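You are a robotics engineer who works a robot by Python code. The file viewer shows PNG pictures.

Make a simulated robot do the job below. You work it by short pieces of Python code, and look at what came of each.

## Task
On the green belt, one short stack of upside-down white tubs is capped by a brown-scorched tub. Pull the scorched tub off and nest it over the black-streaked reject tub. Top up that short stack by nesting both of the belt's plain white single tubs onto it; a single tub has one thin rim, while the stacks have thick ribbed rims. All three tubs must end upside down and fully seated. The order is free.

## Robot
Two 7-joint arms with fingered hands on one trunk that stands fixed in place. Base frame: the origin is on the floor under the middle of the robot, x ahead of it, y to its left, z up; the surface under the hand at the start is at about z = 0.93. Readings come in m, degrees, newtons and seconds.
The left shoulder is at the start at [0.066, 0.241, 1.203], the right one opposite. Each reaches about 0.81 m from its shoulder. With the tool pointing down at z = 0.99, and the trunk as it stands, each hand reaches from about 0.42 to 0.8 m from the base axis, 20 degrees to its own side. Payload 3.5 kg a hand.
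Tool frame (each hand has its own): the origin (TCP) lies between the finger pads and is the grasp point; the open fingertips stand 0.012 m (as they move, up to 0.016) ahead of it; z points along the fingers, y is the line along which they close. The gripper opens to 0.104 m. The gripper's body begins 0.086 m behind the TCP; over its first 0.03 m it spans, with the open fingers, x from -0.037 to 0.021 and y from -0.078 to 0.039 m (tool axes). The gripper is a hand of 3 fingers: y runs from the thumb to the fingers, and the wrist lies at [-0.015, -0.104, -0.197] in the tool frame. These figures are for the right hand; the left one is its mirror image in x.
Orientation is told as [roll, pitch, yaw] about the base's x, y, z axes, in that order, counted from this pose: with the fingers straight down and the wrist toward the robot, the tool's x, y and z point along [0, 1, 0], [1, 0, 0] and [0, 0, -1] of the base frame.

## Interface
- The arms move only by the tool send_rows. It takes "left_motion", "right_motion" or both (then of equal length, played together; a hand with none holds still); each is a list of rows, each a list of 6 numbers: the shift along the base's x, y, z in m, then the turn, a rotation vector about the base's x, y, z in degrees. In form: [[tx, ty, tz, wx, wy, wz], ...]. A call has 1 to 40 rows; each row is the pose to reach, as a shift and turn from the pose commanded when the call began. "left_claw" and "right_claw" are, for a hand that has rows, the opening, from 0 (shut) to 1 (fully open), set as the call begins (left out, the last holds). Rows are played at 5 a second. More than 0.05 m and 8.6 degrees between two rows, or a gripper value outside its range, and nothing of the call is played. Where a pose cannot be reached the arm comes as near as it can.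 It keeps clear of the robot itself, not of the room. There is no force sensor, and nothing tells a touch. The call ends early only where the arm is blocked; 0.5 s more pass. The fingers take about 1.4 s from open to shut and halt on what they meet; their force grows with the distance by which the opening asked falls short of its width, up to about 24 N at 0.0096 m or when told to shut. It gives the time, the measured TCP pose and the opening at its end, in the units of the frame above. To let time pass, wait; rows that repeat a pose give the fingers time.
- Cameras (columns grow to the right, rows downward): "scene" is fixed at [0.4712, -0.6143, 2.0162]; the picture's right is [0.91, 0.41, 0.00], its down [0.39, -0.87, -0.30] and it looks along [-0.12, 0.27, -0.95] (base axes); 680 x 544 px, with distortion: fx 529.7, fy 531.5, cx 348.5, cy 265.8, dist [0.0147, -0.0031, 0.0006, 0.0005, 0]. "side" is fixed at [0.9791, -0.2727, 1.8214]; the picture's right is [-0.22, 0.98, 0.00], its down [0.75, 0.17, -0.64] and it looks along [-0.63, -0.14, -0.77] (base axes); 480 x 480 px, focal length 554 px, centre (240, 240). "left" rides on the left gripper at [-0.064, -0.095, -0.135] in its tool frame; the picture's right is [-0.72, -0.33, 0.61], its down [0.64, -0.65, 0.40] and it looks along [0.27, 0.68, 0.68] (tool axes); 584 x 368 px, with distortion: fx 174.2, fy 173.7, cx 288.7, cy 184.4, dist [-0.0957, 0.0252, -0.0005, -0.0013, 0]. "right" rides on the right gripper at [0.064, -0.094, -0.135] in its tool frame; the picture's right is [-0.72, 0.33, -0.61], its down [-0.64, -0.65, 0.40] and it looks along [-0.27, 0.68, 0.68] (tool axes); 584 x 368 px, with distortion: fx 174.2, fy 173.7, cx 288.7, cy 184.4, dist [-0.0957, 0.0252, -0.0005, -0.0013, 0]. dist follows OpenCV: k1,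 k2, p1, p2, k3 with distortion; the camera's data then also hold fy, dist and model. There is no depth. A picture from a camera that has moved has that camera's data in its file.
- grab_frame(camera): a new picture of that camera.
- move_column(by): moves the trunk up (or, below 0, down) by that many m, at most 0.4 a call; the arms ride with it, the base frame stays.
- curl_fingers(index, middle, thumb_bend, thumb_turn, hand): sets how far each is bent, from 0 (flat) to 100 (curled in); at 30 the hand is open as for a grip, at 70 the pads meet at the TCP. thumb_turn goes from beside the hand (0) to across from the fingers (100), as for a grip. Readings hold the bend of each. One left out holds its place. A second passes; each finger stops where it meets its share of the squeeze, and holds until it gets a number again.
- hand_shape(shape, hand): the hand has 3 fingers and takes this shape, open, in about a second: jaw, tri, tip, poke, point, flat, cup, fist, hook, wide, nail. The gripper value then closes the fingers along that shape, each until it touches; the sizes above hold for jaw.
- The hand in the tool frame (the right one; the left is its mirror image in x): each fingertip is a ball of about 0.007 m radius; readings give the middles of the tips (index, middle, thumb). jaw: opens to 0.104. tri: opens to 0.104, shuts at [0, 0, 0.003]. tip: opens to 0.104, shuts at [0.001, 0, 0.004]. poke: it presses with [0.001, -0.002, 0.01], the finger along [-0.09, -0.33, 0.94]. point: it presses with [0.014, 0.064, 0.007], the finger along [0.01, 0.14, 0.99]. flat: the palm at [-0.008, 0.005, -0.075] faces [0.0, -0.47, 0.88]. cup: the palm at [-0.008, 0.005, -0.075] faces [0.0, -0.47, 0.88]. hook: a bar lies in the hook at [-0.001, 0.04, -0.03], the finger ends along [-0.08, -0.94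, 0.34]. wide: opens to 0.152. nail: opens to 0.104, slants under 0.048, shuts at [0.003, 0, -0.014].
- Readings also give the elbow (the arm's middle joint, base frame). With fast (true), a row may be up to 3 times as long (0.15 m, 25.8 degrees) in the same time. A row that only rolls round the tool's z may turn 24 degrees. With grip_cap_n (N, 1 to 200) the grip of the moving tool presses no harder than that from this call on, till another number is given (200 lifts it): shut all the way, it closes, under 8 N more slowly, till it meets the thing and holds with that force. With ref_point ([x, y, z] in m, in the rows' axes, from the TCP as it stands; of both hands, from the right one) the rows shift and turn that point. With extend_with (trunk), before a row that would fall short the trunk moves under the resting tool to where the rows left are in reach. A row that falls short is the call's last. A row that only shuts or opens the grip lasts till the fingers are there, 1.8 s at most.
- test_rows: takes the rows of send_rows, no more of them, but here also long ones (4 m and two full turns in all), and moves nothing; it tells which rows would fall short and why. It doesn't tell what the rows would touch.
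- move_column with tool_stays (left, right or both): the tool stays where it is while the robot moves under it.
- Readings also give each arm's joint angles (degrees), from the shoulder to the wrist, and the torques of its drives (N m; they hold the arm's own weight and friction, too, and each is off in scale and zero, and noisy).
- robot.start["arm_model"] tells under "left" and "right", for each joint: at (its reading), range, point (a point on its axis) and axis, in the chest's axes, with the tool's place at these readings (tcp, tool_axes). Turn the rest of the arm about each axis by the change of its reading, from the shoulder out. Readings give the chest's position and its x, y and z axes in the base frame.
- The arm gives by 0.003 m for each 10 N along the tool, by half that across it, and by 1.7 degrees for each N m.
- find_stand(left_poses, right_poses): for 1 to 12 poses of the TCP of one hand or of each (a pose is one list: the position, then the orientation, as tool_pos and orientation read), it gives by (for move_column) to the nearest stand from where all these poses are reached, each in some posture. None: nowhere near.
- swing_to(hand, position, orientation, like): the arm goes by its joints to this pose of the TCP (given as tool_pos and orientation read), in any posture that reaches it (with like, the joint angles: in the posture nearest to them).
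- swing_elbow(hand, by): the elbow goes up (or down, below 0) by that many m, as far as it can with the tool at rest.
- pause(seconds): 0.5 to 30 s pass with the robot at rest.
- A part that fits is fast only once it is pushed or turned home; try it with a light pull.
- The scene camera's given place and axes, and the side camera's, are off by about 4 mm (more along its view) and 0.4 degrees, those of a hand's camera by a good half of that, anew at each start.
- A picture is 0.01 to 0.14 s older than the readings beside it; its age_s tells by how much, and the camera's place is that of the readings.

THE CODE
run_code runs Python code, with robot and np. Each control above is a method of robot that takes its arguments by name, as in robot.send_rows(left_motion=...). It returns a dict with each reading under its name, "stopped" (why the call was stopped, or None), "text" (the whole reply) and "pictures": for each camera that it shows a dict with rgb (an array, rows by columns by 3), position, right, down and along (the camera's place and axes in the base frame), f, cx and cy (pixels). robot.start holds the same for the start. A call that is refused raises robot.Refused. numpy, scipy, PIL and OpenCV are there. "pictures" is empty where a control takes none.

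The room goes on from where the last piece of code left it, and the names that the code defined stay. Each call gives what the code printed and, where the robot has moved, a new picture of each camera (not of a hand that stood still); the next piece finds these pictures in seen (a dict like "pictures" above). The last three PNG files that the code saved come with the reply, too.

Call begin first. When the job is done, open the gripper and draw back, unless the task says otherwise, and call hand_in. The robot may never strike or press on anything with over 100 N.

Request:
begin()

```text
The code runs in /workdir/runs/start0.
clock: 0.0
left_tool_pos: [0.5119, -0.0518, 1.3776]
left_orientation: [0.0, 0.0, 0.1]
left_width: 0.1036
left_shape: jaw
left_bend: [30.0, 30.0, 30.0, 97.0]
left_fingertips: [[-0.0062, 0.0586, 0.0029], [0.0108, 0.0588, 0.0038], [-0.0006, -0.0593, 0.0024]]
left_joint angles: [131.2, -21.5, -33.4, 29.6, 35.1, -112.0, 38.0]
left_joint torques: [9.9, 5.45, 1.74, 1.62, -0.47, 0.64, 0.05]
left_elbow: [0.2797, 0.1167, 1.3778]
right_tool_pos: [0.3047, -0.4646, 1.2874]
right_orientation: [0.1, 0.0, 0.0]
right_width: 0.1033
right_shape: jaw
right_bend: [30.0, 30.0, 30.0, 97.0]
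right_fingertips: [[0.006, 0.058, 0.0036], [-0.0108, 0.0588, 0.0034], [0.0001, -0.0589, 0.0022]]
right_joint angles: [53.7, 126.8, -12.6, 106.7, 124.9, -79.4, 6.2]
right_joint torques: [1.11, 7.35, 5.96, -2.61, 0.03, 0.51, 0.04]
right_elbow: [-0.0431, -0.4841, 1.3451]
trunk travel left (down, up): [-0.3, 0.454]
chest position: [0.0466, 0.0004, 1.2059]
chest axes: [[0.9919, 0.0, -0.1273], [0.0, 1.0, 0.0], [0.1273, 0.0, 0.9919]]
at 0 s; pictures: scene, right, left, side
```

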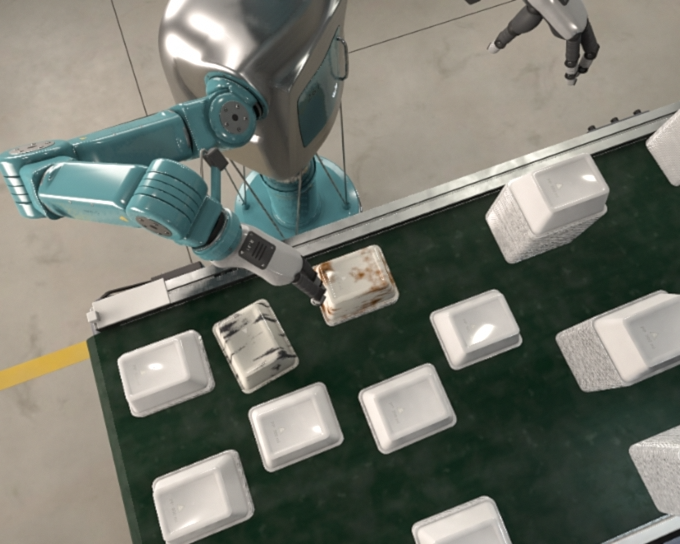

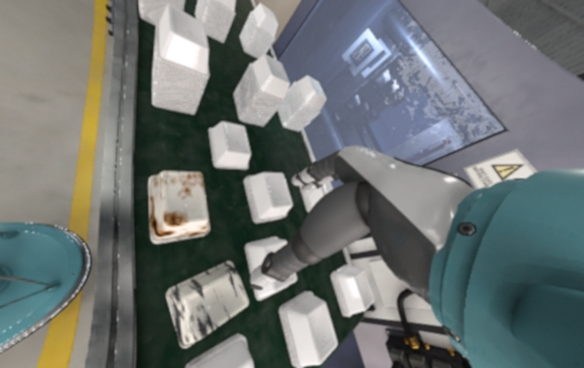

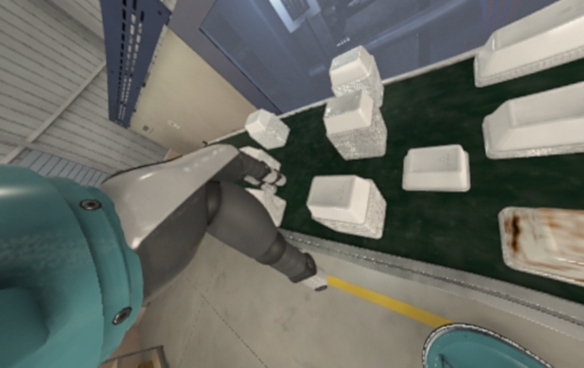

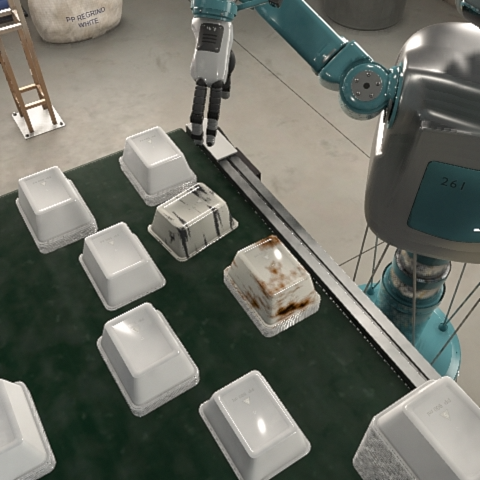

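```python
from PIL import Image
import cv2, os, json
print(os.getcwd(), os.listdir('.'))
S=robot.start
print(S.keys())
for k,v in S['pictures'].items():
    print(k,{a:(b if a!='rgb' else b.shape) for a,b in v.items()})
print(S['arm_model'])
def up(img,box,s,name):
    im=Image.fromarray(img).crop(box)
    im=im.resize((int(im.width*s),int(im.height*s)),Image.LANCZOS); im.save(name)
up(S['pictures']['side']['rgb'],(0,100,400,480),3,'a.png')
up(S['pictures']['scene']['rgb'],(90,200,560,544),3,'b.png')
```

```text
/workdir/runs/start0 ['now.json', '.link', '.new', '.mark', '.shown', 'printed.txt', 'pics']
dict_keys(['stopped', 'text', 'clock', 'left_tool_pos', 'left_orientation', 'left_width', 'left_shape', 'left_bend', 'left_fingertips', 'left_joint angles', 'left_joint torques', 'left_elbow', 'right_tool_pos', 'right_orientation', 'right_width', 'right_shape', 'right_bend', 'right_fingertips', 'right_joint angles', 'right_joint torques', 'right_elbow', 'trunk travel left (down, up)', 'chest position', 'chest axes', 'pictures', 'arm_model'])
scene {'position': array([ 0.4712, -0.6143,  2.0162]), 'right': array([0.9128, 0.4083, 0.    ]), 'down': array([ 0.3898, -0.8713, -0.2982]), 'along': array([-0.1217,  0.2722, -0.9545]), 'f': 529.7, 'cx': 348.5, 'cy': 265.8, 'fy': 531.5, 'dist': array([ 0.0147, -0.0031,  0.0006,  0.0005,  0.    ]), 'model': 'radial', 'age_s': 0.093, 'rgb': (544, 680, 3)}
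right {'position': array([ 0.2112, -0.3995,  1.4227]), 'right': array([ 0.3266, -0.7188,  0.6137]), 'down': array([-0.6536, -0.6409, -0.4027]), 'along': array([ 0.6827, -0.2695, -0.6791]), 'f': 174.2, 'cx': 288.7, 'cy': 184.4, 'fy': 173.7, 'dist': array([-0.0957,  0.0252, -0.0005, -0.0013,  0.    ]), 'model': 'radial', 'age_s': 0.025, 'rgb': (368, 584, 3)}
left {'position': array([ 0.4174, -0.1152,  1.5127]), 'right': array([-0.3255, -0.7202, -0.6126]), 'down': array([-0.6544,  0.6394, -0.4038]), 'along': array([ 0.6825,  0.2694, -0.6793]), 'f': 174.2, 'cx': 288.7, 'cy': 184.4, 'fy': 173.7, 'dist': array([-0.0957,  0.0252, -0.0005, -0.0013,  0.    ]), 'model': 'radial', 'age_s': 0.036, 'rgb': (368, 584, 3)}
side {'position': array([ 0.9791, -0.2727,  1.8214]), 'right': array([-0.2204,  0.9754,  0.    ]), 'down': array([ 0.7488,  0.1692, -0.6408]), 'along': array([-0.6251, -0.1412, -0.7677]), 'f': 553.6, 'cx': 240.0, 'cy': 240.0, 'age_s': 0.053, 'rgb': (480, 480, 3)}
{'left': {'at': [131.23, -21.47, -33.38, 29.57, 35.05, -111.98, 38.03], 'range': [[-66.0, 170.0], [-23.0, 147.0], [-147.0, 147.0], [2.0, 144.0], [-164.0, 164.0], [-115.0, 115.0], [-172.0, 172.0]], 'point': [[0.02, 0.1735, 0.0], [0.02, 0.2405, 0.0], [0.0833, 0.2074, 0.0555], [0.2109, 0.1154, 0.1992], [0.2618, 0.0722, 0.2649], [0.3114, -0.0359, 0.4121], [0.3498, -0.0359, 0.3727]], 'axis': [[0.0, -1.0, 0.0], [-0.6591, 0.0, 0.752], [-0.6998, 0.366, -0.6134], [0.1328, -0.7771, -0.6152], [-0.2624, 0.571, -0.7779], [-0.4402, -0.7882, -0.4301], [-0.698, -0.0009, 0.7161]], 'slides': [False, False, False, False, False, False, False], 'tcp': [0.44, -0.0509, 0.2297], 'tool_axes': [[-0.0012, 1.0, 0.0001], [0.992, 0.0012, 0.1265], [0.1265, 0.0002, -0.992]]}, 'right': {'at': [53.68, 126.83, -12.6, 106.74, 124.92, -79.44, 6.15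], 'range': [[-66.0, 170.0], [-23.0, 147.0], [-147.0, 147.0], [2.0, 144.0], [-164.0, 164.0], [-115.0, 115.0], [-172.0, 172.0]], 'point': [[0.02, -0.1735, 0.0], [0.02, -0.2405, 0.0], [-0.0237, -0.3129, 0.0321], [-0.105, -0.4857, 0.1267], [-0.0387, -0.4994, 0.1913], [0.118, -0.4795, 0.2957], [0.1564, -0.4794, 0.2564]], 'axis': [[0.0, -1.0, 0.0], [-0.5923, 0.0, -0.8057], [-0.483, -0.8004, 0.3551], [-0.5002, 0.5851, 0.6384], [0.8274, 0.1053, 0.5517], [0.0768, -0.9942, 0.0746], [0.6986, 0.0003, -0.7155]], 'slides': [False, False, False, False, False, False, False], 'tcp': [0.2467, -0.4643, 0.1134], 'tool_axes': [[-0.0001, 1.0, 0.0003], [0.9919, 0.0001, 0.1274], [0.1274, 0.0003, -0.9919]]}}
at 0 s; pictures: a.png, b.png
```

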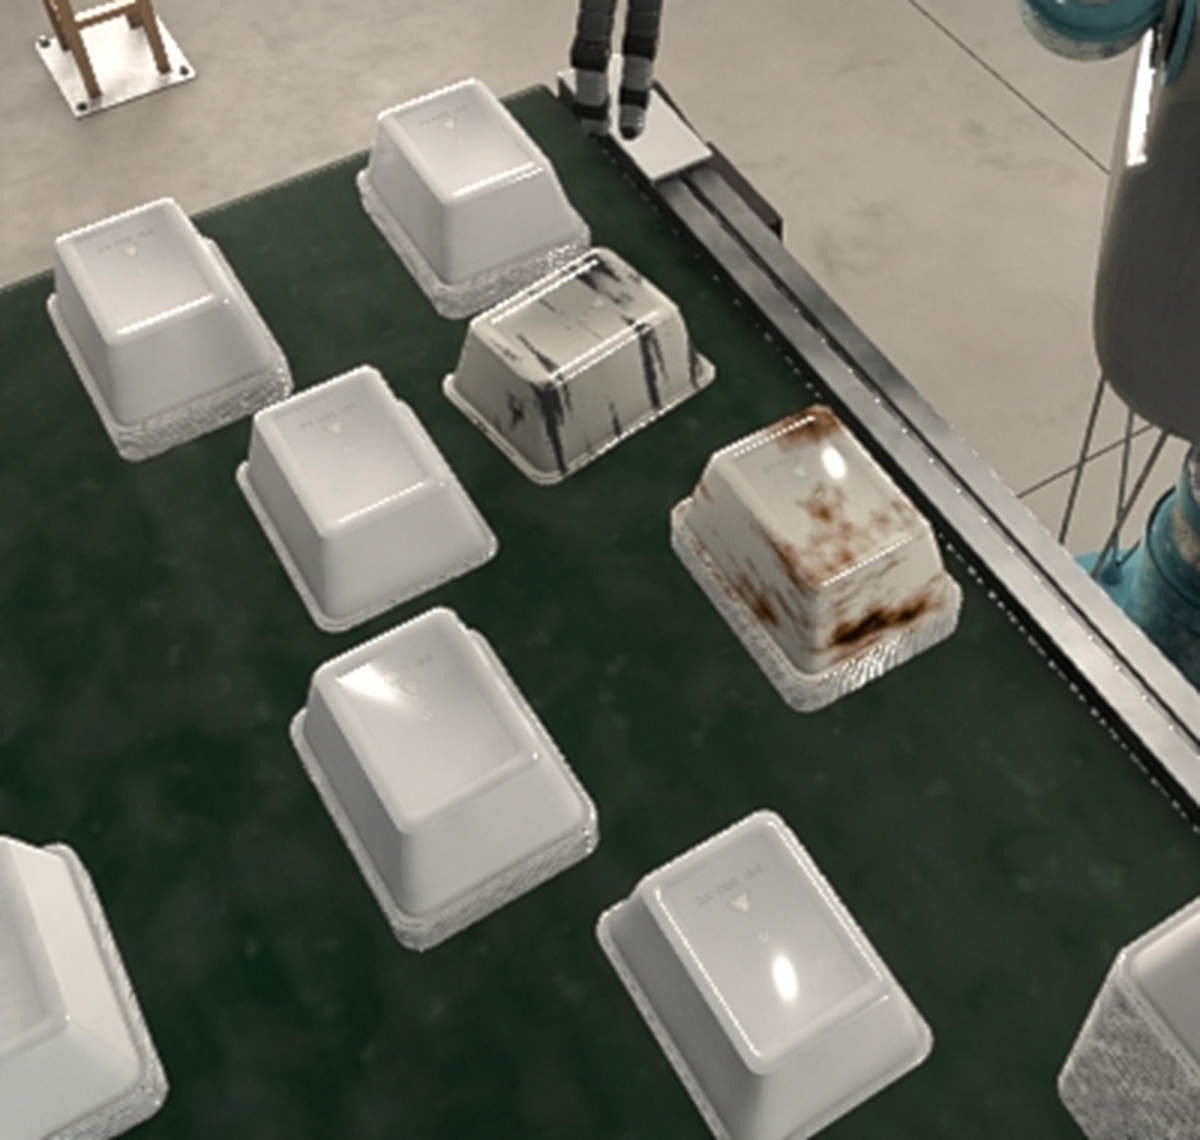

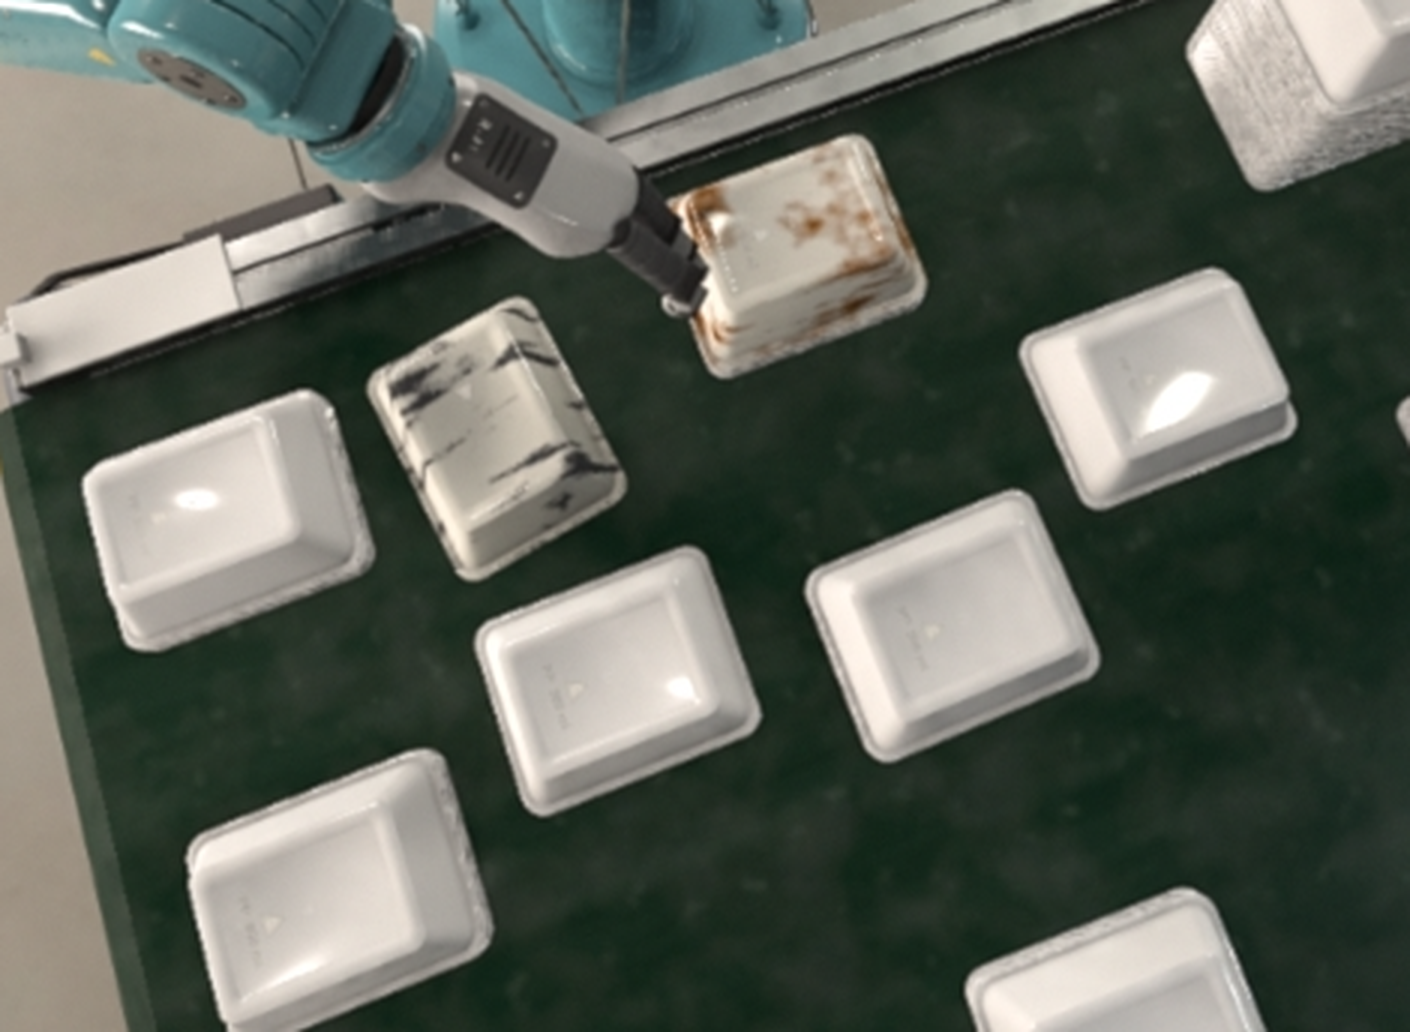

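```python
from PIL import ImageDraw
from scipy.optimize import least_squares
from scipy.spatial.transform import Rotation as Rot
np.set_printoptions(precision=4,suppress=True,linewidth=150)
def camK(c):
    K=np.array([[c['f'],0,c['cx']],[0,c.get('fy',c['f']),c['cy']],[0,0,1.]])
    d=np.array(c.get('dist',np.zeros(5)),float)
    R=np.array([c['right'],c['down'],c['along']],float)
    return K,d,R,np.array(c['position'],float)
def proj(c,P):
    K,d,R,p=camK(c)
    P=np.atleast_2d(P); q=(P-p)@R.T
    x=q[:,0]/q[:,2]; y=q[:,1]/q[:,2]; r2=x*x+y*y
    k=1+d[0]*r2+d[1]*r2**2+d[4]*r2**3
    xd=x*k+2*d[2]*x*y+d[3]*(r2+2*x*x); yd=y*k+d[2]*(r2+2*y*y)+2*d[3]*x*y
    return np.c_[K[0,0]*xd+K[0,2],K[1,1]*yd+K[1,2]]
def ray(c,uv):
    K,d,R,p=camK(c)
    n=cv2.undistortPointsIter(np.array(uv,float).reshape(-1,1,2),K,d,None,None,(3,100,1e-9)).reshape(-1,2)
    v=np.c_[n,np.ones(len(n))]@R
    return p,v/np.linalg.norm(v,axis=1)[:,None]
def onz(c,uv,z):
    p,v=ray(c,uv); return p+v*((z-p[2])/v[:,2])[:,None]
def tri(obs):
    A=np.zeros((3,3));b=np.zeros(3)
    for c,uv in obs:
        p,v=ray(c,[uv]);v=v[0];M=np.eye(3)-np.outer(v,v);A+=M;b+=M@p
    X=np.linalg.solve(A,b)
    return X,[np.round(proj(c,X)[0]-uv,1) for c,uv in obs]
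P0=S['pictures']
sc,sd=P0['scene'],P0['side']
fa=lambda x,y:(x/3-0.5,y/3+100-0.5)
fb=lambda x,y:(x/3+90-0.5,y/3+200-0.5)
for n,a,b in [('s1 tri',(334,428),(575,690)),('stk tri',(408,688),(932,631)),('s2 tri',(741,904),(1149,379)),('sc tri',(800,470),(760,235)),('st1',(449,124),(160,518)),('st2',(131,250),(272,923)),
 ('s1 rim +x+y',(325,628),(758,722)),('s1 rim -x+y',(497,545),(697,548)),('s1 rim +x-y',(238,478),(535,812)),('rej +x+y',(545,483),(626,490)),('rej -x+y',(715,372),(520,298)),('rej+x-y',(445,385),(468,578))]:
    print(n,tri([(sd,fa(*a)),(sc,fb(*b))]))
```

```text
s1 tri (array([ 0.3589, -0.6657,  0.9892]), [array([ 3. , -0.9]), array([0.5, 3.3])])
stk tri (array([ 0.5449, -0.5452,  1.012 ]), [array([ 3.4, -1.2]), array([0.7, 3.3])])
s2 tri (array([ 0.6158, -0.3384,  0.9848]), [array([ 3.6, -1.5]), array([0.6, 3.1])])
sc tri (array([ 0.3462, -0.3608,  1.0151]), [array([ 2.7, -1.2]), array([0.3, 2.8])])
st1 (array([ 0.0819, -0.678 ,  1.0148]), [array([ 2.4, -0.9]), array([0.3, 3.1])])
st2 (array([ 0.2587, -0.8493,  1.0148]), [array([ 2.7, -0.6]), array([0.3, 3.4])])
s1 rim +x+y (array([ 0.4701, -0.6386,  0.929 ]), [array([ 3.7, -1.2]), array([0.7, 3.8])])
s1 rim -x+y (array([ 0.3862, -0.5534,  0.9301]), [array([ 2.4, -0.9]), array([0.4, 2.5])])
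s1 rim +x-y (array([ 0.3612, -0.7476,  0.9163]), [array([ 3.5, -1. ]), array([0.6, 3.9])])
rej +x+y (array([ 0.3258, -0.5384,  0.9254]), [array([ 2.6, -1. ]), array([0.4, 2.8])])
rej -x+y (array([ 0.1989, -0.4484,  0.9227]), [array([ 2.4, -1. ]), array([0.3, 2.7])])
rej+x-y (array([ 0.2545, -0.6341,  0.9233]), [array([ 2.7, -0.9]), array([0.4, 3.1])])
at 0 s; pictures: none, as the robot has not moved
```

```python
import time
R0=np.array([[0,1,0],[1,0,0],[0,0,-1.]]).T
def Rof(o): return Rot.from_euler('xyz',o,degrees=True).as_matrix()@R0
def oof(R): return Rot.from_matrix(R@R0.T).as_euler('xyz',degrees=True)
last=dict(S)
cmd={h:(np.array(S[h+'_tool_pos']),Rof(S[h+'_orientation'])) for h in('left','right')}
def show(r,h='right'):
    print('t',r['clock'],'stop',r['stopped'],h,r[h+'_tool_pos'],r[h+'_orientation'],'w',r[h+'_width'],'bend',r[h+'_bend'],'\n  q',r[h+'_joint angles'],'tau',r[h+'_joint torques'],'elb',r[h+'_elbow'])
def sync(r,hs=('left','right')):
    global last
    last=r
    for h in hs: cmd[h]=(np.array(r[h+'_tool_pos']),Rof(r[h+'_orientation']))
def mkrows(h,pos,ori=None,step=0.03,astep=6,n=None):
    p,R=cmd[h]; pos=np.array(pos,float)
    R1=R if ori is None else Rof(ori)
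    rv=Rot.from_matrix(R1@R.T).as_rotvec(degrees=True); d=pos-p
    if n is None: n=int(max(1,np.ceil(np.linalg.norm(d)/step),np.ceil(np.linalg.norm(rv)/astep)))
    return [list(map(float,np.r_[d,rv]*(i+1)/n)) for i in range(n)],pos,R1
def go(h,pos,ori=None,step=0.03,astep=6,claw=None,hold=0,quiet=False,**kw):
    global last
    rows,pos,R1=mkrows(h,pos,ori,step,astep)
    rows+= [rows[-1]]*hold
    a={h+'_motion':rows}
    if claw is not None: a[h+'_claw']=claw
    r=robot.send_rows(**a,**kw); last=r
    if r['stopped']: sync(r,(h,)); print('STOPPED',r['stopped'])
    else: cmd[h]=(pos,R1)
    if not quiet: show(r,h)
    return r
def test(h,pos,ori=None):
    rows,_,_=mkrows(h,pos,ori,0.04,8)
    r=robot.test_rows(**{h+'_motion':rows}); return r['text']
for n,p,o in [('sc',[0.365,-0.345,1.0],[0,0,-45]),('s1',[0.375,-0.65,0.97],[0,0,-45]),('s2',[0.63,-0.325,0.97],[0,0,-45]),('rejA',[0.262,-0.54,0.97],[0,0,55]),('rejB',[0.262,-0.54,0.97],[0,0,-125])]:
    print(n,test('right',p,o))
    print(robot.find_stand(right_poses=[p+o])['text'])
```

```text
sc right hand would fall short: row 6, 7, 8 (row 6: joint 4 at its end (1 is at the shoulder); short by 0.04 m and 6.0 degrees; the last pose is in reach with the trunk moved by 0.05 m; with extend_with the robot looks for a place from which the rows are in reach)
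right fingertips at the last pose, as now bent (base frame): [[0.411, -0.381, 0.997], [0.399, -0.394, 0.996], [0.324, -0.303, 0.998]]
by: 0.1
s1 every row is in reach
right fingertips at the last pose, as now bent (base frame): [[0.421, -0.686, 0.967], [0.409, -0.699, 0.966], [0.334, -0.608, 0.968]]
by: 0.0
s2 every row is in reach
right fingertips at the last pose, as now bent (base frame): [[0.676, -0.361, 0.967], [0.664, -0.374, 0.966], [0.589, -0.283, 0.968]]
by: -0.1
rejA every row is in reach
right fingertips at the last pose, as now bent (base frame): [[0.291, -0.489, 0.967], [0.305, -0.498, 0.966], [0.228, -0.588, 0.968]]
by: 0.0
rejB every row is in reach
right fingertips at the last pose, as now bent (base frame): [[0.234, -0.591, 0.967], [0.219, -0.582, 0.966], [0.296, -0.491, 0.968]]
by: 0.0
at 0 s; pictures: scene, side
```

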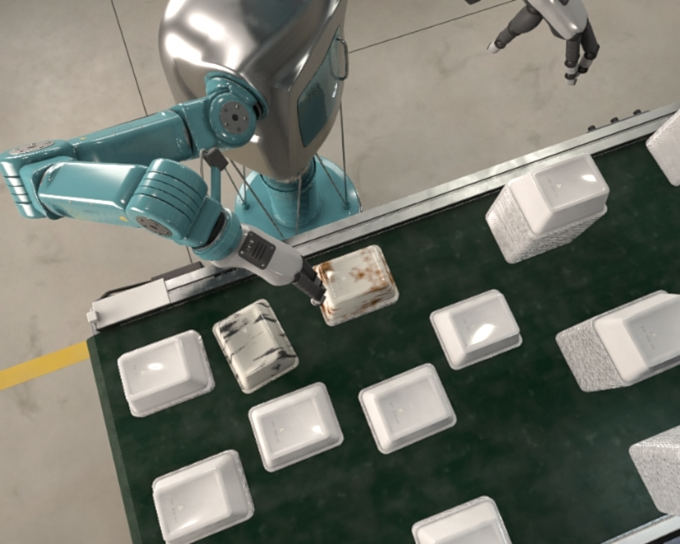

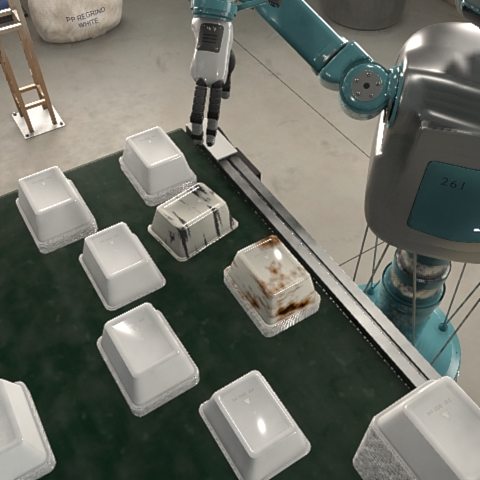

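```python
views=[('scene',sc),('side',sd),('right',P0['right']),('left',P0['left'])]
r=robot.move_column(by=0.08); sync(r); print(r['text'])
print(test('right',[0.42,-0.47,1.15],[0,0,-45]))
for n,p,o in [('sc',[0.365,-0.345,1.0],[0,0,-45]),('sc up',[0.365,-0.345,1.12],[0,0,-45]),('s1',[0.375,-0.65,0.97],[0,0,-45]),('s2',[0.63,-0.325,0.97],[0,0,-45]),('rejA',[0.262,-0.54,0.97],[0,0,55]),('rejB',[0.262,-0.54,0.97],[0,0,-125])]:
    print(n,test('right',p,o))
```

```text
clock: 1.5
left_tool_pos: [0.5069, -0.0505, 1.4607]
left_orientation: [0.1, -0.5, 0.1]
left_width: 0.1036
left_shape: jaw
left_bend: [30.0, 30.0, 30.0, 97.0]
left_fingertips: [[-0.0062, 0.0586, 0.0029], [0.0108, 0.0588, 0.0038], [-0.0006, -0.0593, 0.0024]]
left_joint angles: [135.7, -24.6, -41.6, 11.7, 44.5, -102.3, 32.7]
left_joint torques: [10.1, 7.19, 1.05, 1.7, -0.43, 0.59, 0.03]
left_elbow: [0.2293, 0.097, 1.4817]
right_tool_pos: [0.3056, -0.4637, 1.3654]
right_orientation: [0.2, -0.1, 0.0]
right_width: 0.1033
right_shape: jaw
right_bend: [30.0, 30.0, 30.0, 97.0]
right_fingertips: [[0.006, 0.058, 0.0036], [-0.0108, 0.0588, 0.0034], [0.0001, -0.0589, 0.0022]]
right_joint angles: [48.9, 110.2, 0.0, 105.5, 111.5, -92.1, 14.6]
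right_joint torques: [2.96, 9.07, 6.06, -1.95, 0.01, 0.48, -0.01]
right_elbow: [-0.0063, -0.5231, 1.3818]
trunk travel left (down, up): [-0.38, 0.374]
chest position: [0.0267, -0.001, 1.2873]
chest axes: [[0.9974, 0.0, -0.0722], [0.0, 1.0, 0.0], [0.0722, 0.0, 0.9974]]
every row is in reach
right fingertips at the last pose, as now bent (base frame): [[0.465, -0.507, 1.149], [0.453, -0.52, 1.148], [0.378, -0.429, 1.15]]
sc right hand would fall short: row 7, 8, 9 (row 7: joint 4 at its end (1 is at the shoulder); short by 0.029 m and 3.0 degrees; another posture of the arm reaches the last pose; with extend_with the robot looks for a place from which the rows are in reach)
right fingertips at the last pose, as now bent (base frame): [[0.41, -0.382, 0.999], [0.398, -0.395, 0.998], [0.323, -0.304, 1.0]]
sc up every row is in reach
right fingertips at the last pose, as now bent (base frame): [[0.41, -0.382, 1.119], [0.398, -0.395, 1.118], [0.323, -0.304, 1.12]]
s1 every row is in reach
right fingertips at the last pose, as now bent (base frame): [[0.42, -0.687, 0.969], [0.408, -0.7, 0.968], [0.333, -0.609, 0.97]]
s2 right hand would fall short: row 13, 14 (row 13: joint 1, 2 at its end (1 is at the shoulder); short by 0.01 m and 1.0 degrees; another posture of the arm reaches the last pose; with extend_with the robot looks for a place from which the rows are in reach)
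right fingertips at the last pose, as now bent (base frame): [[0.675, -0.362, 0.969], [0.663, -0.375, 0.968], [0.588, -0.284, 0.97]]
rejA every row is in reach
right fingertips at the last pose, as now bent (base frame): [[0.29, -0.49, 0.969], [0.304, -0.499, 0.968], [0.228, -0.589, 0.97]]
rejB every row is in reach
right fingertips at the last pose, as now bent (base frame): [[0.233, -0.592, 0.969], [0.218, -0.583, 0.968], [0.295, -0.492, 0.97]]
at 1 s; pictures: scene, right, left, side
```

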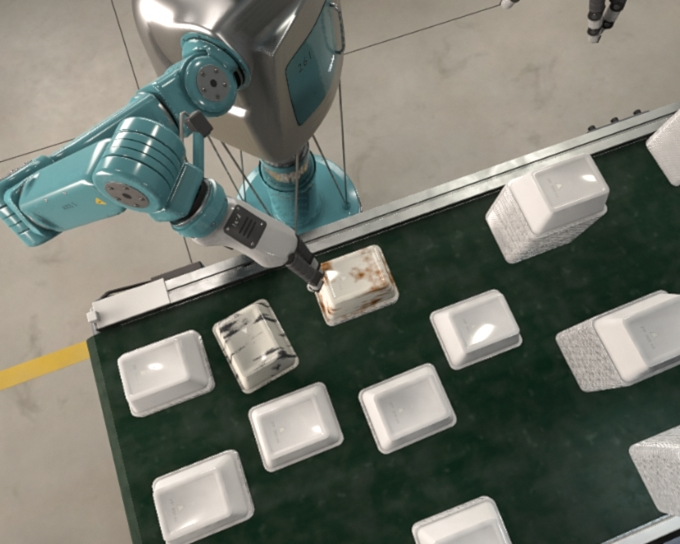

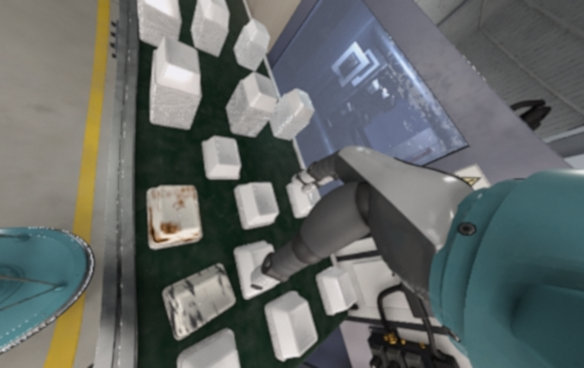

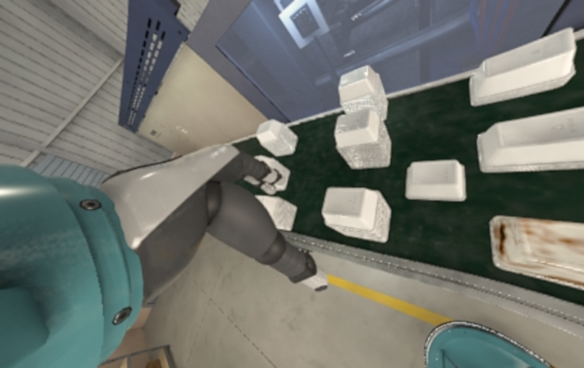

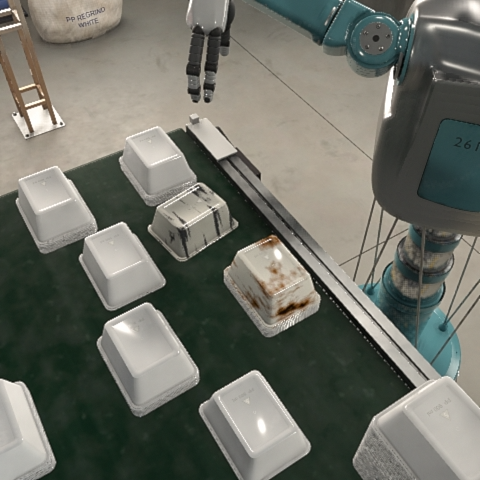

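```python
views+=[('right',seen['right']),('left',seen['left']),('scene',seen['scene']),('side',seen['side'])]
for ps in ([[0.365,-0.345,0.99,0,0,-45],[0.365,-0.345,1.12,0,0,-45]],[[0.365,-0.345,0.99,0,0,135],[0.365,-0.345,1.12,0,0,135]],
   [[0.365,-0.345,0.99,0,0,-45],[0.365,-0.345,1.12,0,0,-45],[0.262,-0.54,0.97,0,0,55],[0.262,-0.54,1.1,0,0,55]],
   [[0.365,-0.345,0.99,0,0,-45],[0.365,-0.345,1.12,0,0,-45],[0.262,-0.54,0.97,0,0,-125],[0.262,-0.54,1.1,0,0,-125]]):
    print(robot.find_stand(right_poses=ps)['text'])
r=go('right',[0.42,-0.47,1.15],[0,0,-45])
v=robot.grab_frame(camera='right'); print(v.keys(), v['text'])
views.append(('right',v['pictures']['right']))
```

```text
by: 0.0
by: 0.0
by: 0.0
by: 0.0
t 3.8 stop None right [0.4189, -0.4695, 1.1519] [0.0, 0.0, -44.8] w 0.1038 bend [30.0, 30.0, 30.0, 97.0] 
  q [-2.9, 105.6, 9.9, 120.2, 67.9, -77.7, 82.6] tau [8.74, 11.09, 7.42, -1.22, -0.7, 0.04, 0.04] elb [0.0819, -0.5323, 1.3683]
dict_keys(['stopped', 'text', 'taken', 'pictures']) taken
at 4 s; pictures: scene, right, side
```

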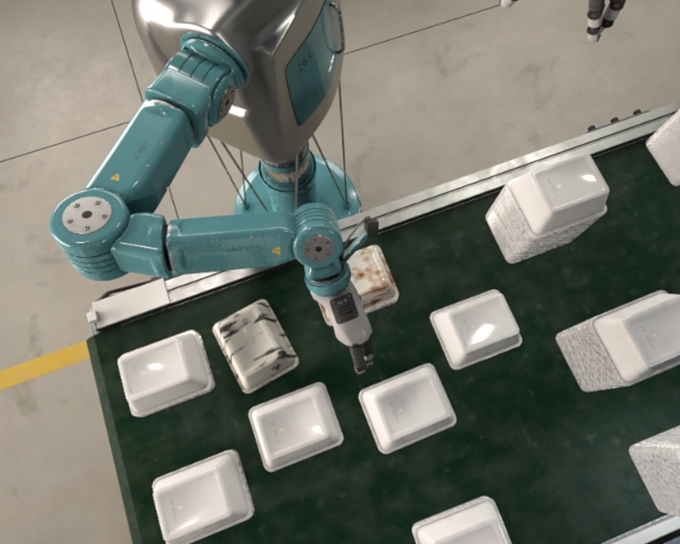

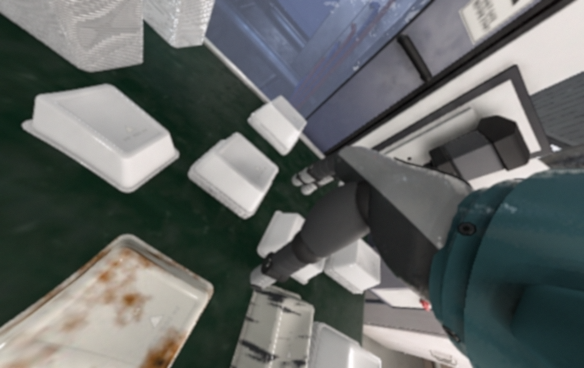

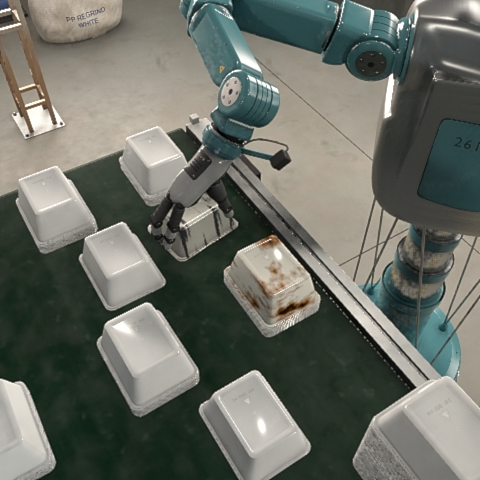

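```python
def snap(cams=('right',),keep=True):
    out={}
    for c in cams:
        v=robot.grab_frame(camera=c)['pictures'][c]; out[c]=v
        if keep: views.append((c,v))
    return out
ims=[]
for p,o in [([0.52,-0.45,1.14],[0,0,0]),([0.36,-0.48,1.14],[0,0,0]),([0.33,-0.50,1.14],[0,0,40]),([0.26,-0.62,1.14],[0,0,0]),([0.33,-0.75,1.14],[0,0,-20]),([0.24,-0.66,1.14],[0,0,-45])]:
    t=test('right',p,o)
    if 'every row' not in t: print(p,o,t); continue
    r=go('right',p,o,hold=1)
    ims.append(snap(('right','scene','side'))['right']['rgb'])
while len(ims)<6: ims.append(np.zeros_like(ims[0]))
Image.fromarray(np.vstack([np.hstack(ims[i:i+2]) for i in (0,2,4)])).save('a.png')
```

```text
t 6.1 stop None right [0.5213, -0.45, 1.1415] [0.0, -0.1, -0.1] w 0.1038 bend [30.0, 30.0, 30.0, 97.0] 
  q [-29.6, 114.5, 25.5, 94.7, 96.5, -42.9, 21.9] tau [12.83, 9.45, 8.22, -2.12, 0.02, 0.41, 0.03] elb [0.1425, -0.5084, 1.3853]
t 8.0 stop None right [0.3582, -0.4812, 1.142] [-0.2, -0.1, -0.1] w 0.1038 bend [30.0, 30.0, 30.0, 97.0] 
  q [-8.1, 61.9, 46.7, 121.7, 71.4, -94.4, 9.9] tau [6.16, 11.69, 5.69, 1.0, 0.11, 0.45, 0.0] elb [0.0403, -0.5148, 1.1601]
t 9.8 stop None right [0.3295, -0.4989, 1.1413] [-0.6, -0.1, 40.1] w 0.1038 bend [30.0, 30.0, 30.0, 97.0] 
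  q [-5.8, 63.1, 49.0, 104.2, 94.4, -101.8, -36.3] tau [5.56, 12.31, 6.12, 1.67, 0.41, 0.35, 0.12] elb [0.0456, -0.5214, 1.1662]
t 11.6 stop None right [0.2582, -0.621, 1.1434] [0.1, 0.1, -0.3] w 0.1038 bend [30.0, 30.0, 30.0, 97.0] 
  q [-20.9, 56.3, 75.6, 101.3, 76.5, -102.1, -21.7] tau [1.43, 13.29, 5.09, 2.47, 0.24, 0.36, 0.1] elb [-0.0102, -0.5064, 1.1522]
t 13.2 stop None right [0.3303, -0.7525, 1.1443] [-0.2, 0.4, -19.9] w 0.1038 bend [30.0, 30.0, 30.0, 97.0] 
  q [-14.3, 77.9, 53.6, 62.4, 74.1, -79.3, -19.9] tau [4.81, 15.44, 6.32, 2.62, 0.29, 0.55, 0.12] elb [0.0499, -0.5406, 1.2432]
t 14.7 stop None right [0.2394, -0.6619, 1.1419] [-0.2, 0.1, -45.2] w 0.1038 bend [30.0, 30.0, 30.0, 97.0] 
  q [-23.0, 53.9, 75.6, 110.7, 50.8, -102.1, 16.1] tau [2.2, 12.63, 5.03, 2.09, -0.01, 0.38, -0.03] elb [-0.0197, -0.5017, 1.1457]
at 15 s; pictures: scene, right, side, a.png
```

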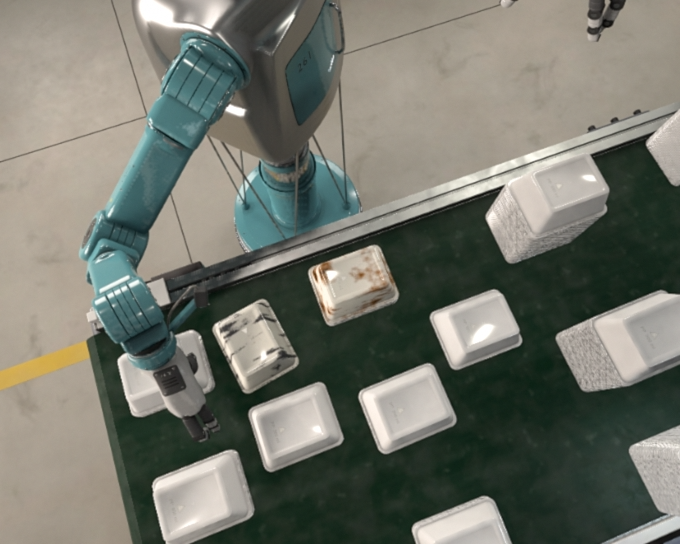

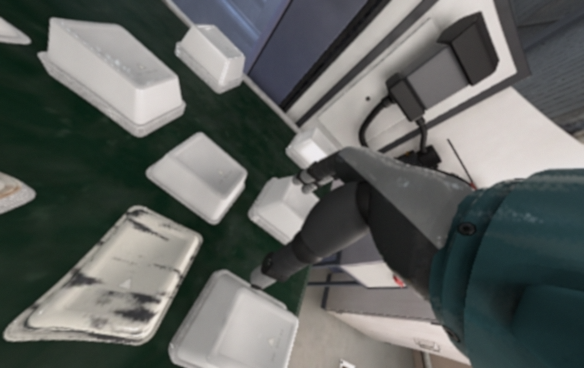

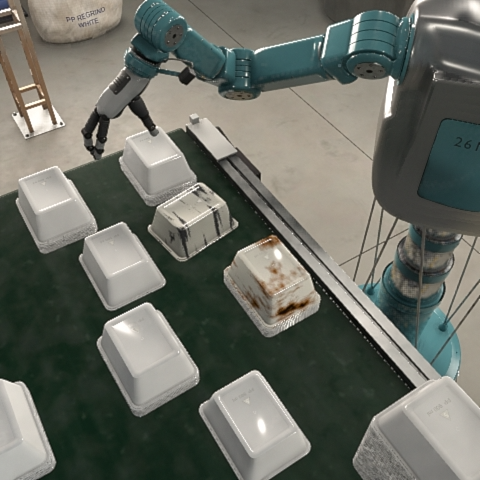

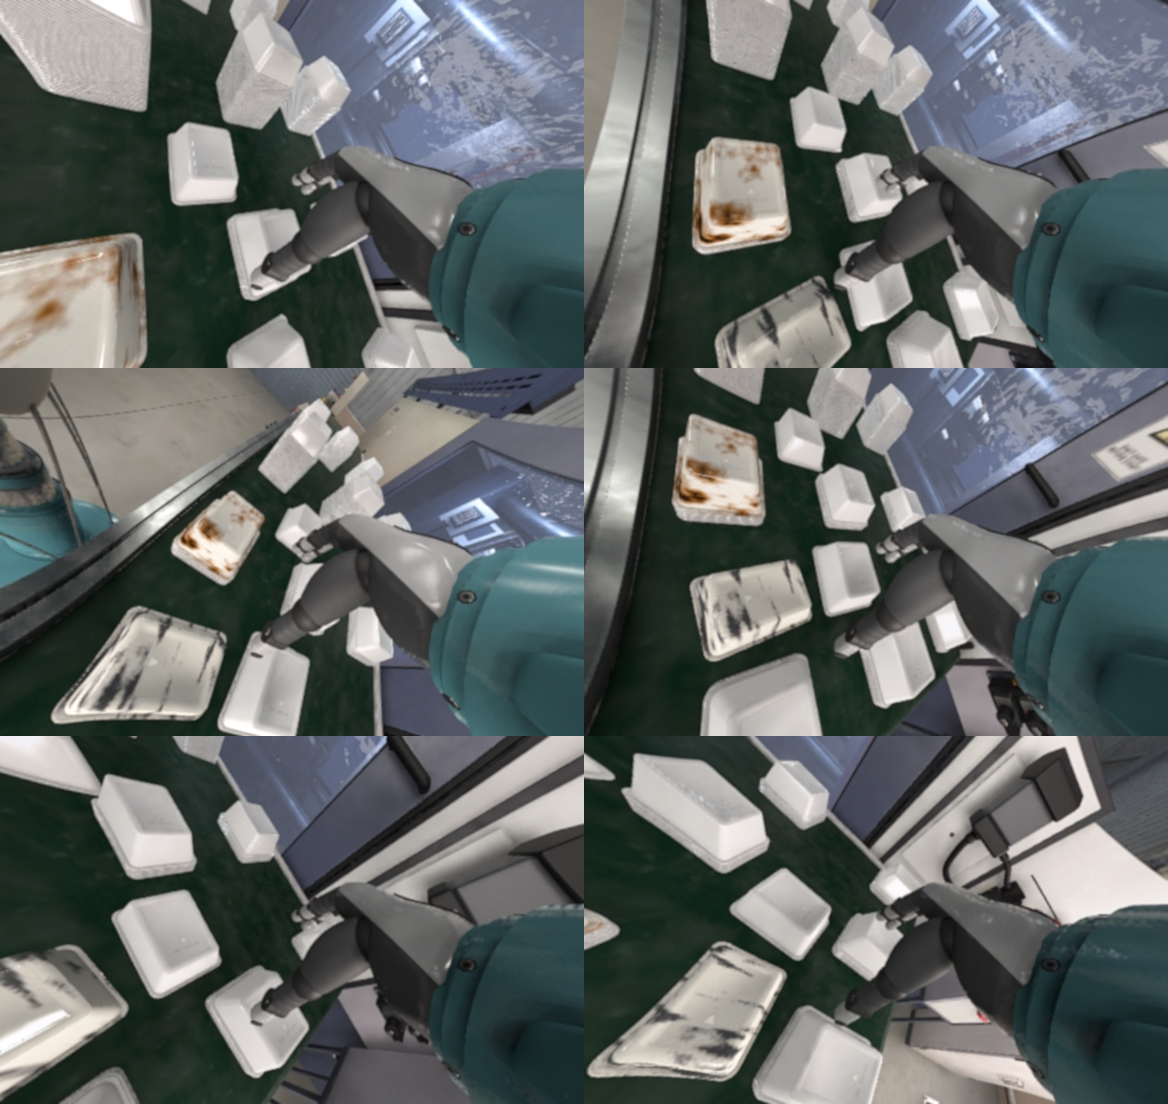

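```python
from scipy.spatial import ConvexHull
from scipy.ndimage import map_coordinates
def rrect(a,b,r,n=7):
    pts=[]
    for k,(sx,sy) in enumerate([(1,1),(-1,1),(-1,-1),(1,-1)]):
        t=np.linspace(0,np.pi/2,n)+k*np.pi/2
        pts.append(np.c_[sx*(a-r)+r*np.cos(t),sy*(b-r)+r*np.sin(t)])
    return np.vstack(pts)
# shape: a0,b0,r0,t, a1,b1,r1, a2,b2,r2,H, z0
shape=np.array([0.079,0.062,0.012,0.004,0.072,0.055,0.01,0.058,0.042,0.008,0.062,0.925])
def loops(sh,hs):
    a0,b0,r0,t,a1,b1,r1,a2,b2,r2,H,z0=sh
    L=lambda a,b,r,z:np.c_[rrect(a,b,r),np.full(28,z)]
    e=0.003
    return [L(a0,b0,r0,0),L(a0,b0,r0,hs+t)],[L(a1,b1,r1,hs+t),L(a2,b2,r2,hs+H-e),L(a2-e*0.45,b2-e*0.45,r2,hs+H-e*0.3),L(a2-e*1.2,b2-e*1.2,r2,hs+H)]
def tubparts(sh,tb):
    x,y,yaw,hs=tb[:4]; c,s=np.cos(np.radians(yaw)),np.sin(np.radians(yaw))
    R=np.array([[c,-s,0],[s,c,0],[0,0,1]])
    return [np.vstack(p)@R.T+[x,y,sh[11]] for p in loops(sh,hs)]
corr={k:np.zeros(6) for k in('scene','side','right','left')}
def fix(name,c,co=None):
    co=corr[name] if co is None else co
    R=np.array([c['right'],c['down'],c['along']]); U,_,Vt=np.linalg.svd(R); R=U@Vt
    p=np.array(c['position'])+co[:3]@R
    R2=Rot.from_rotvec(co[3:]).as_matrix().T@R
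    d=dict(c); d.update(position=p,right=R2[0],down=R2[1],along=R2[2]); return d
def nproj(c,P):
    q=(P-c['position'])@np.array([c['right'],c['down'],c['along']]).T
    return q[:,:2]/q[:,2:],q[:,2]
def hulleq(n):
    h=ConvexHull(n); return h.equations,n[h.vertices]
def sdist(c,parts,n):
    ds=[]
    for P in parts:
        q,_=nproj(c,P); E,_=hulleq(q); ds.append((n@E[:,:2].T+E[:,2]).max(1))
    return np.min(ds,0)
def n2pix(c,n):
    R=np.array([c['right'],c['down'],c['along']]); return proj(c,c['position']+np.c_[n,np.ones(len(n))]@R)
def pix2n(c,uv):
    K,d,R,p=camK(c); return cv2.undistortPointsIter(np.array(uv,float).reshape(-1,1,2),K,d,None,None,(3,100,1e-9)).reshape(-1,2)
def outline(c,parts,sp=3.0):
    qs=[nproj(c,P) for P in parts]
    if min(z.min() for q,z in qs)<0.03 or max(np.abs(q).max() for q,z in qs)>4: return None
    hs=[hulleq(q) for q,z in qs]; pts=[];nr=[]
    for i,(E,V) in enumerate(hs):
        V2=np.vstack([V,V[:1]]); seg=np.diff(V2,axis=0); l=np.linalg.norm(seg,axis=1); cum=np.r_[0,np.cumsum(l)]
        s=np.arange(0,cum[-1],sp/c['f']); k=np.searchsorted(cum,s,'right')-1
        p=V2[k]+seg[k]*((s-cum[k])/l[k])[:,None]; n=np.c_[seg[k,1],-seg[k,0]]/l[k][:,None]
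        ok=np.ones(len(p),bool)
        for j,(E2,_) in enumerate(hs):
            if j!=i: ok&=(p@E2[:,:2].T+E2[:,2]).max(1)>0
        pts.append(p[ok]);nr.append(n[ok])
    p=np.vstack(pts);n=np.vstack(nr); ok=np.linalg.norm(p,axis=1)<1.9
    if ok.sum()<3: return None
    p=p[ok];n=n[ok]
    u=n2pix(c,p); tn=n2pix(c,p+1e-4*np.c_[-n[:,1],n[:,0]])-u; tn/=np.linalg.norm(tn,axis=1)[:,None]
    return u,np.c_[tn[:,1],-tn[:,0]]
def edges(c,parts,rng):
    o=outline(c,parts)
    if o is None: return np.zeros((0,2))
    u,n=o; img=c['rgb'].astype(float); Hh,W=img.shape[:2]
    t=np.arange(-rng-3,rng+3.01,0.25); out=[]
    ok=(u[:,0]>rng+4)&(u[:,0]<W-rng-5)&(u[:,1]>rng+4)&(u[:,1]<Hh-rng-5); u=u[ok];n=n[ok]
    if len(u)==0: return np.zeros((0,2))
    X=u[:,None,:]+t[None,:,None]*n[:,None,:]
    pr=np.stack([map_coordinates(img[...,k],[X[...,1],X[...,0]],order=1) for k in range(3)],-1)
    for i in range(len(u)):
        g=pr[i].mean(1); best=None
        green=(g<62)&(pr[i,:,1]>pr[i,:,0]+3)&(pr[i,:,1]>pr[i,:,2]+1)
        for k in range(12,len(t)-12):
            if green[k+8:k+13].all() and g[k-10:k-3].max()>105:
                hi=g[k-10:k-3].max(); lo=g[k+8:k+13].mean(); m=(hi+lo)/2
                if g[k]>=m>g[k+1]:
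                    tt=t[k]+0.25*(g[k]-m)/(g[k]-g[k+1])
                    if best is None or abs(tt)<abs(best): best=tt
        if best is not None: out.append(u[i]+best*n[i])
    return np.array(out).reshape(-1,2)
def cen(px,z): return onz(sc,[px],z)[0][:2]
tubs={'sc':[*cen((353,283),0.97),45,0.025],'rej':[*cen((256,346),0.93),-35,0],'s1':[*cen((296,427),0.93),45,0],'s2':[*cen((476,329),0.93),45,0],
 'A':[*cen((407,408),0.95),45,0.025],'B':[*cen((166,372),0.95),45,0.025],'C':[*cen((203,498),0.95),45,0.025]}
tubs={k:np.array(v) for k,v in tubs.items()}; print(tubs)
def draw(name,c,tb=None,s=2,extra=None,box=None):
    c=fix(name,c); im=Image.fromarray(c['rgb']); im=im.resize((im.width*s,im.height*s),Image.BICUBIC); d=ImageDraw.Draw(im)
    for k,v in (tubs if tb is None else tb).items():
        o=outline(c,tubparts(shape,v) if not isinstance(v,list) else v,1.5)
        if o is None: continue
        for x,y in (o[0]+0.5)*s: d.ellipse([x-0.6,y-0.6,x+0.6,y+0.6],fill=(255,0,0))
    if extra is not None:
        for x,y in (proj(c,extra)+0.5)*s: d.ellipse([x-2,y-2,x+2,y+2],fill=(0,255,255))
    if box is not None: im=im.crop([b*s for b in box])
    return im
print([(i,n) for i,(n,c) in enumerate(views)])
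draw(*views[-2]).save('a.png');draw(*views[-1]).save('b.png');draw(*views[-9]).save('c.png')
```

```text
{'sc': array([ 0.3612, -0.3458, 45.    ,  0.025 ]), 'rej': array([  0.2297,  -0.5387, -35.    ,   0.    ]), 's1': array([ 0.3734, -0.6475, 45.    ,  0.    ]), 's2': array([ 0.6291, -0.3214, 45.    ,  0.    ]), 'A': array([ 0.5568, -0.5272, 45.    ,  0.025 ]), 'B': array([ 0.0948, -0.6583, 45.    ,  0.025 ]), 'C': array([ 0.2726, -0.8293, 45.    ,  0.025 ])}
[(0, 'scene'), (1, 'side'), (2, 'right'), (3, 'left'), (4, 'right'), (5, 'left'), (6, 'scene'), (7, 'side'), (8, 'right'), (9, 'right'), (10, 'scene'), (11, 'side'), (12, 'right'), (13, 'scene'), (14, 'side'), (15, 'right'), (16, 'scene'), (17, 'side'), (18, 'right'), (19, 'scene'), (20, 'side'), (21, 'right'), (22, 'scene'), (23, 'side'), (24, 'right'), (25, 'scene'), (26, 'side')]
at 15 s; pictures: a.png, b.png, c.png
```

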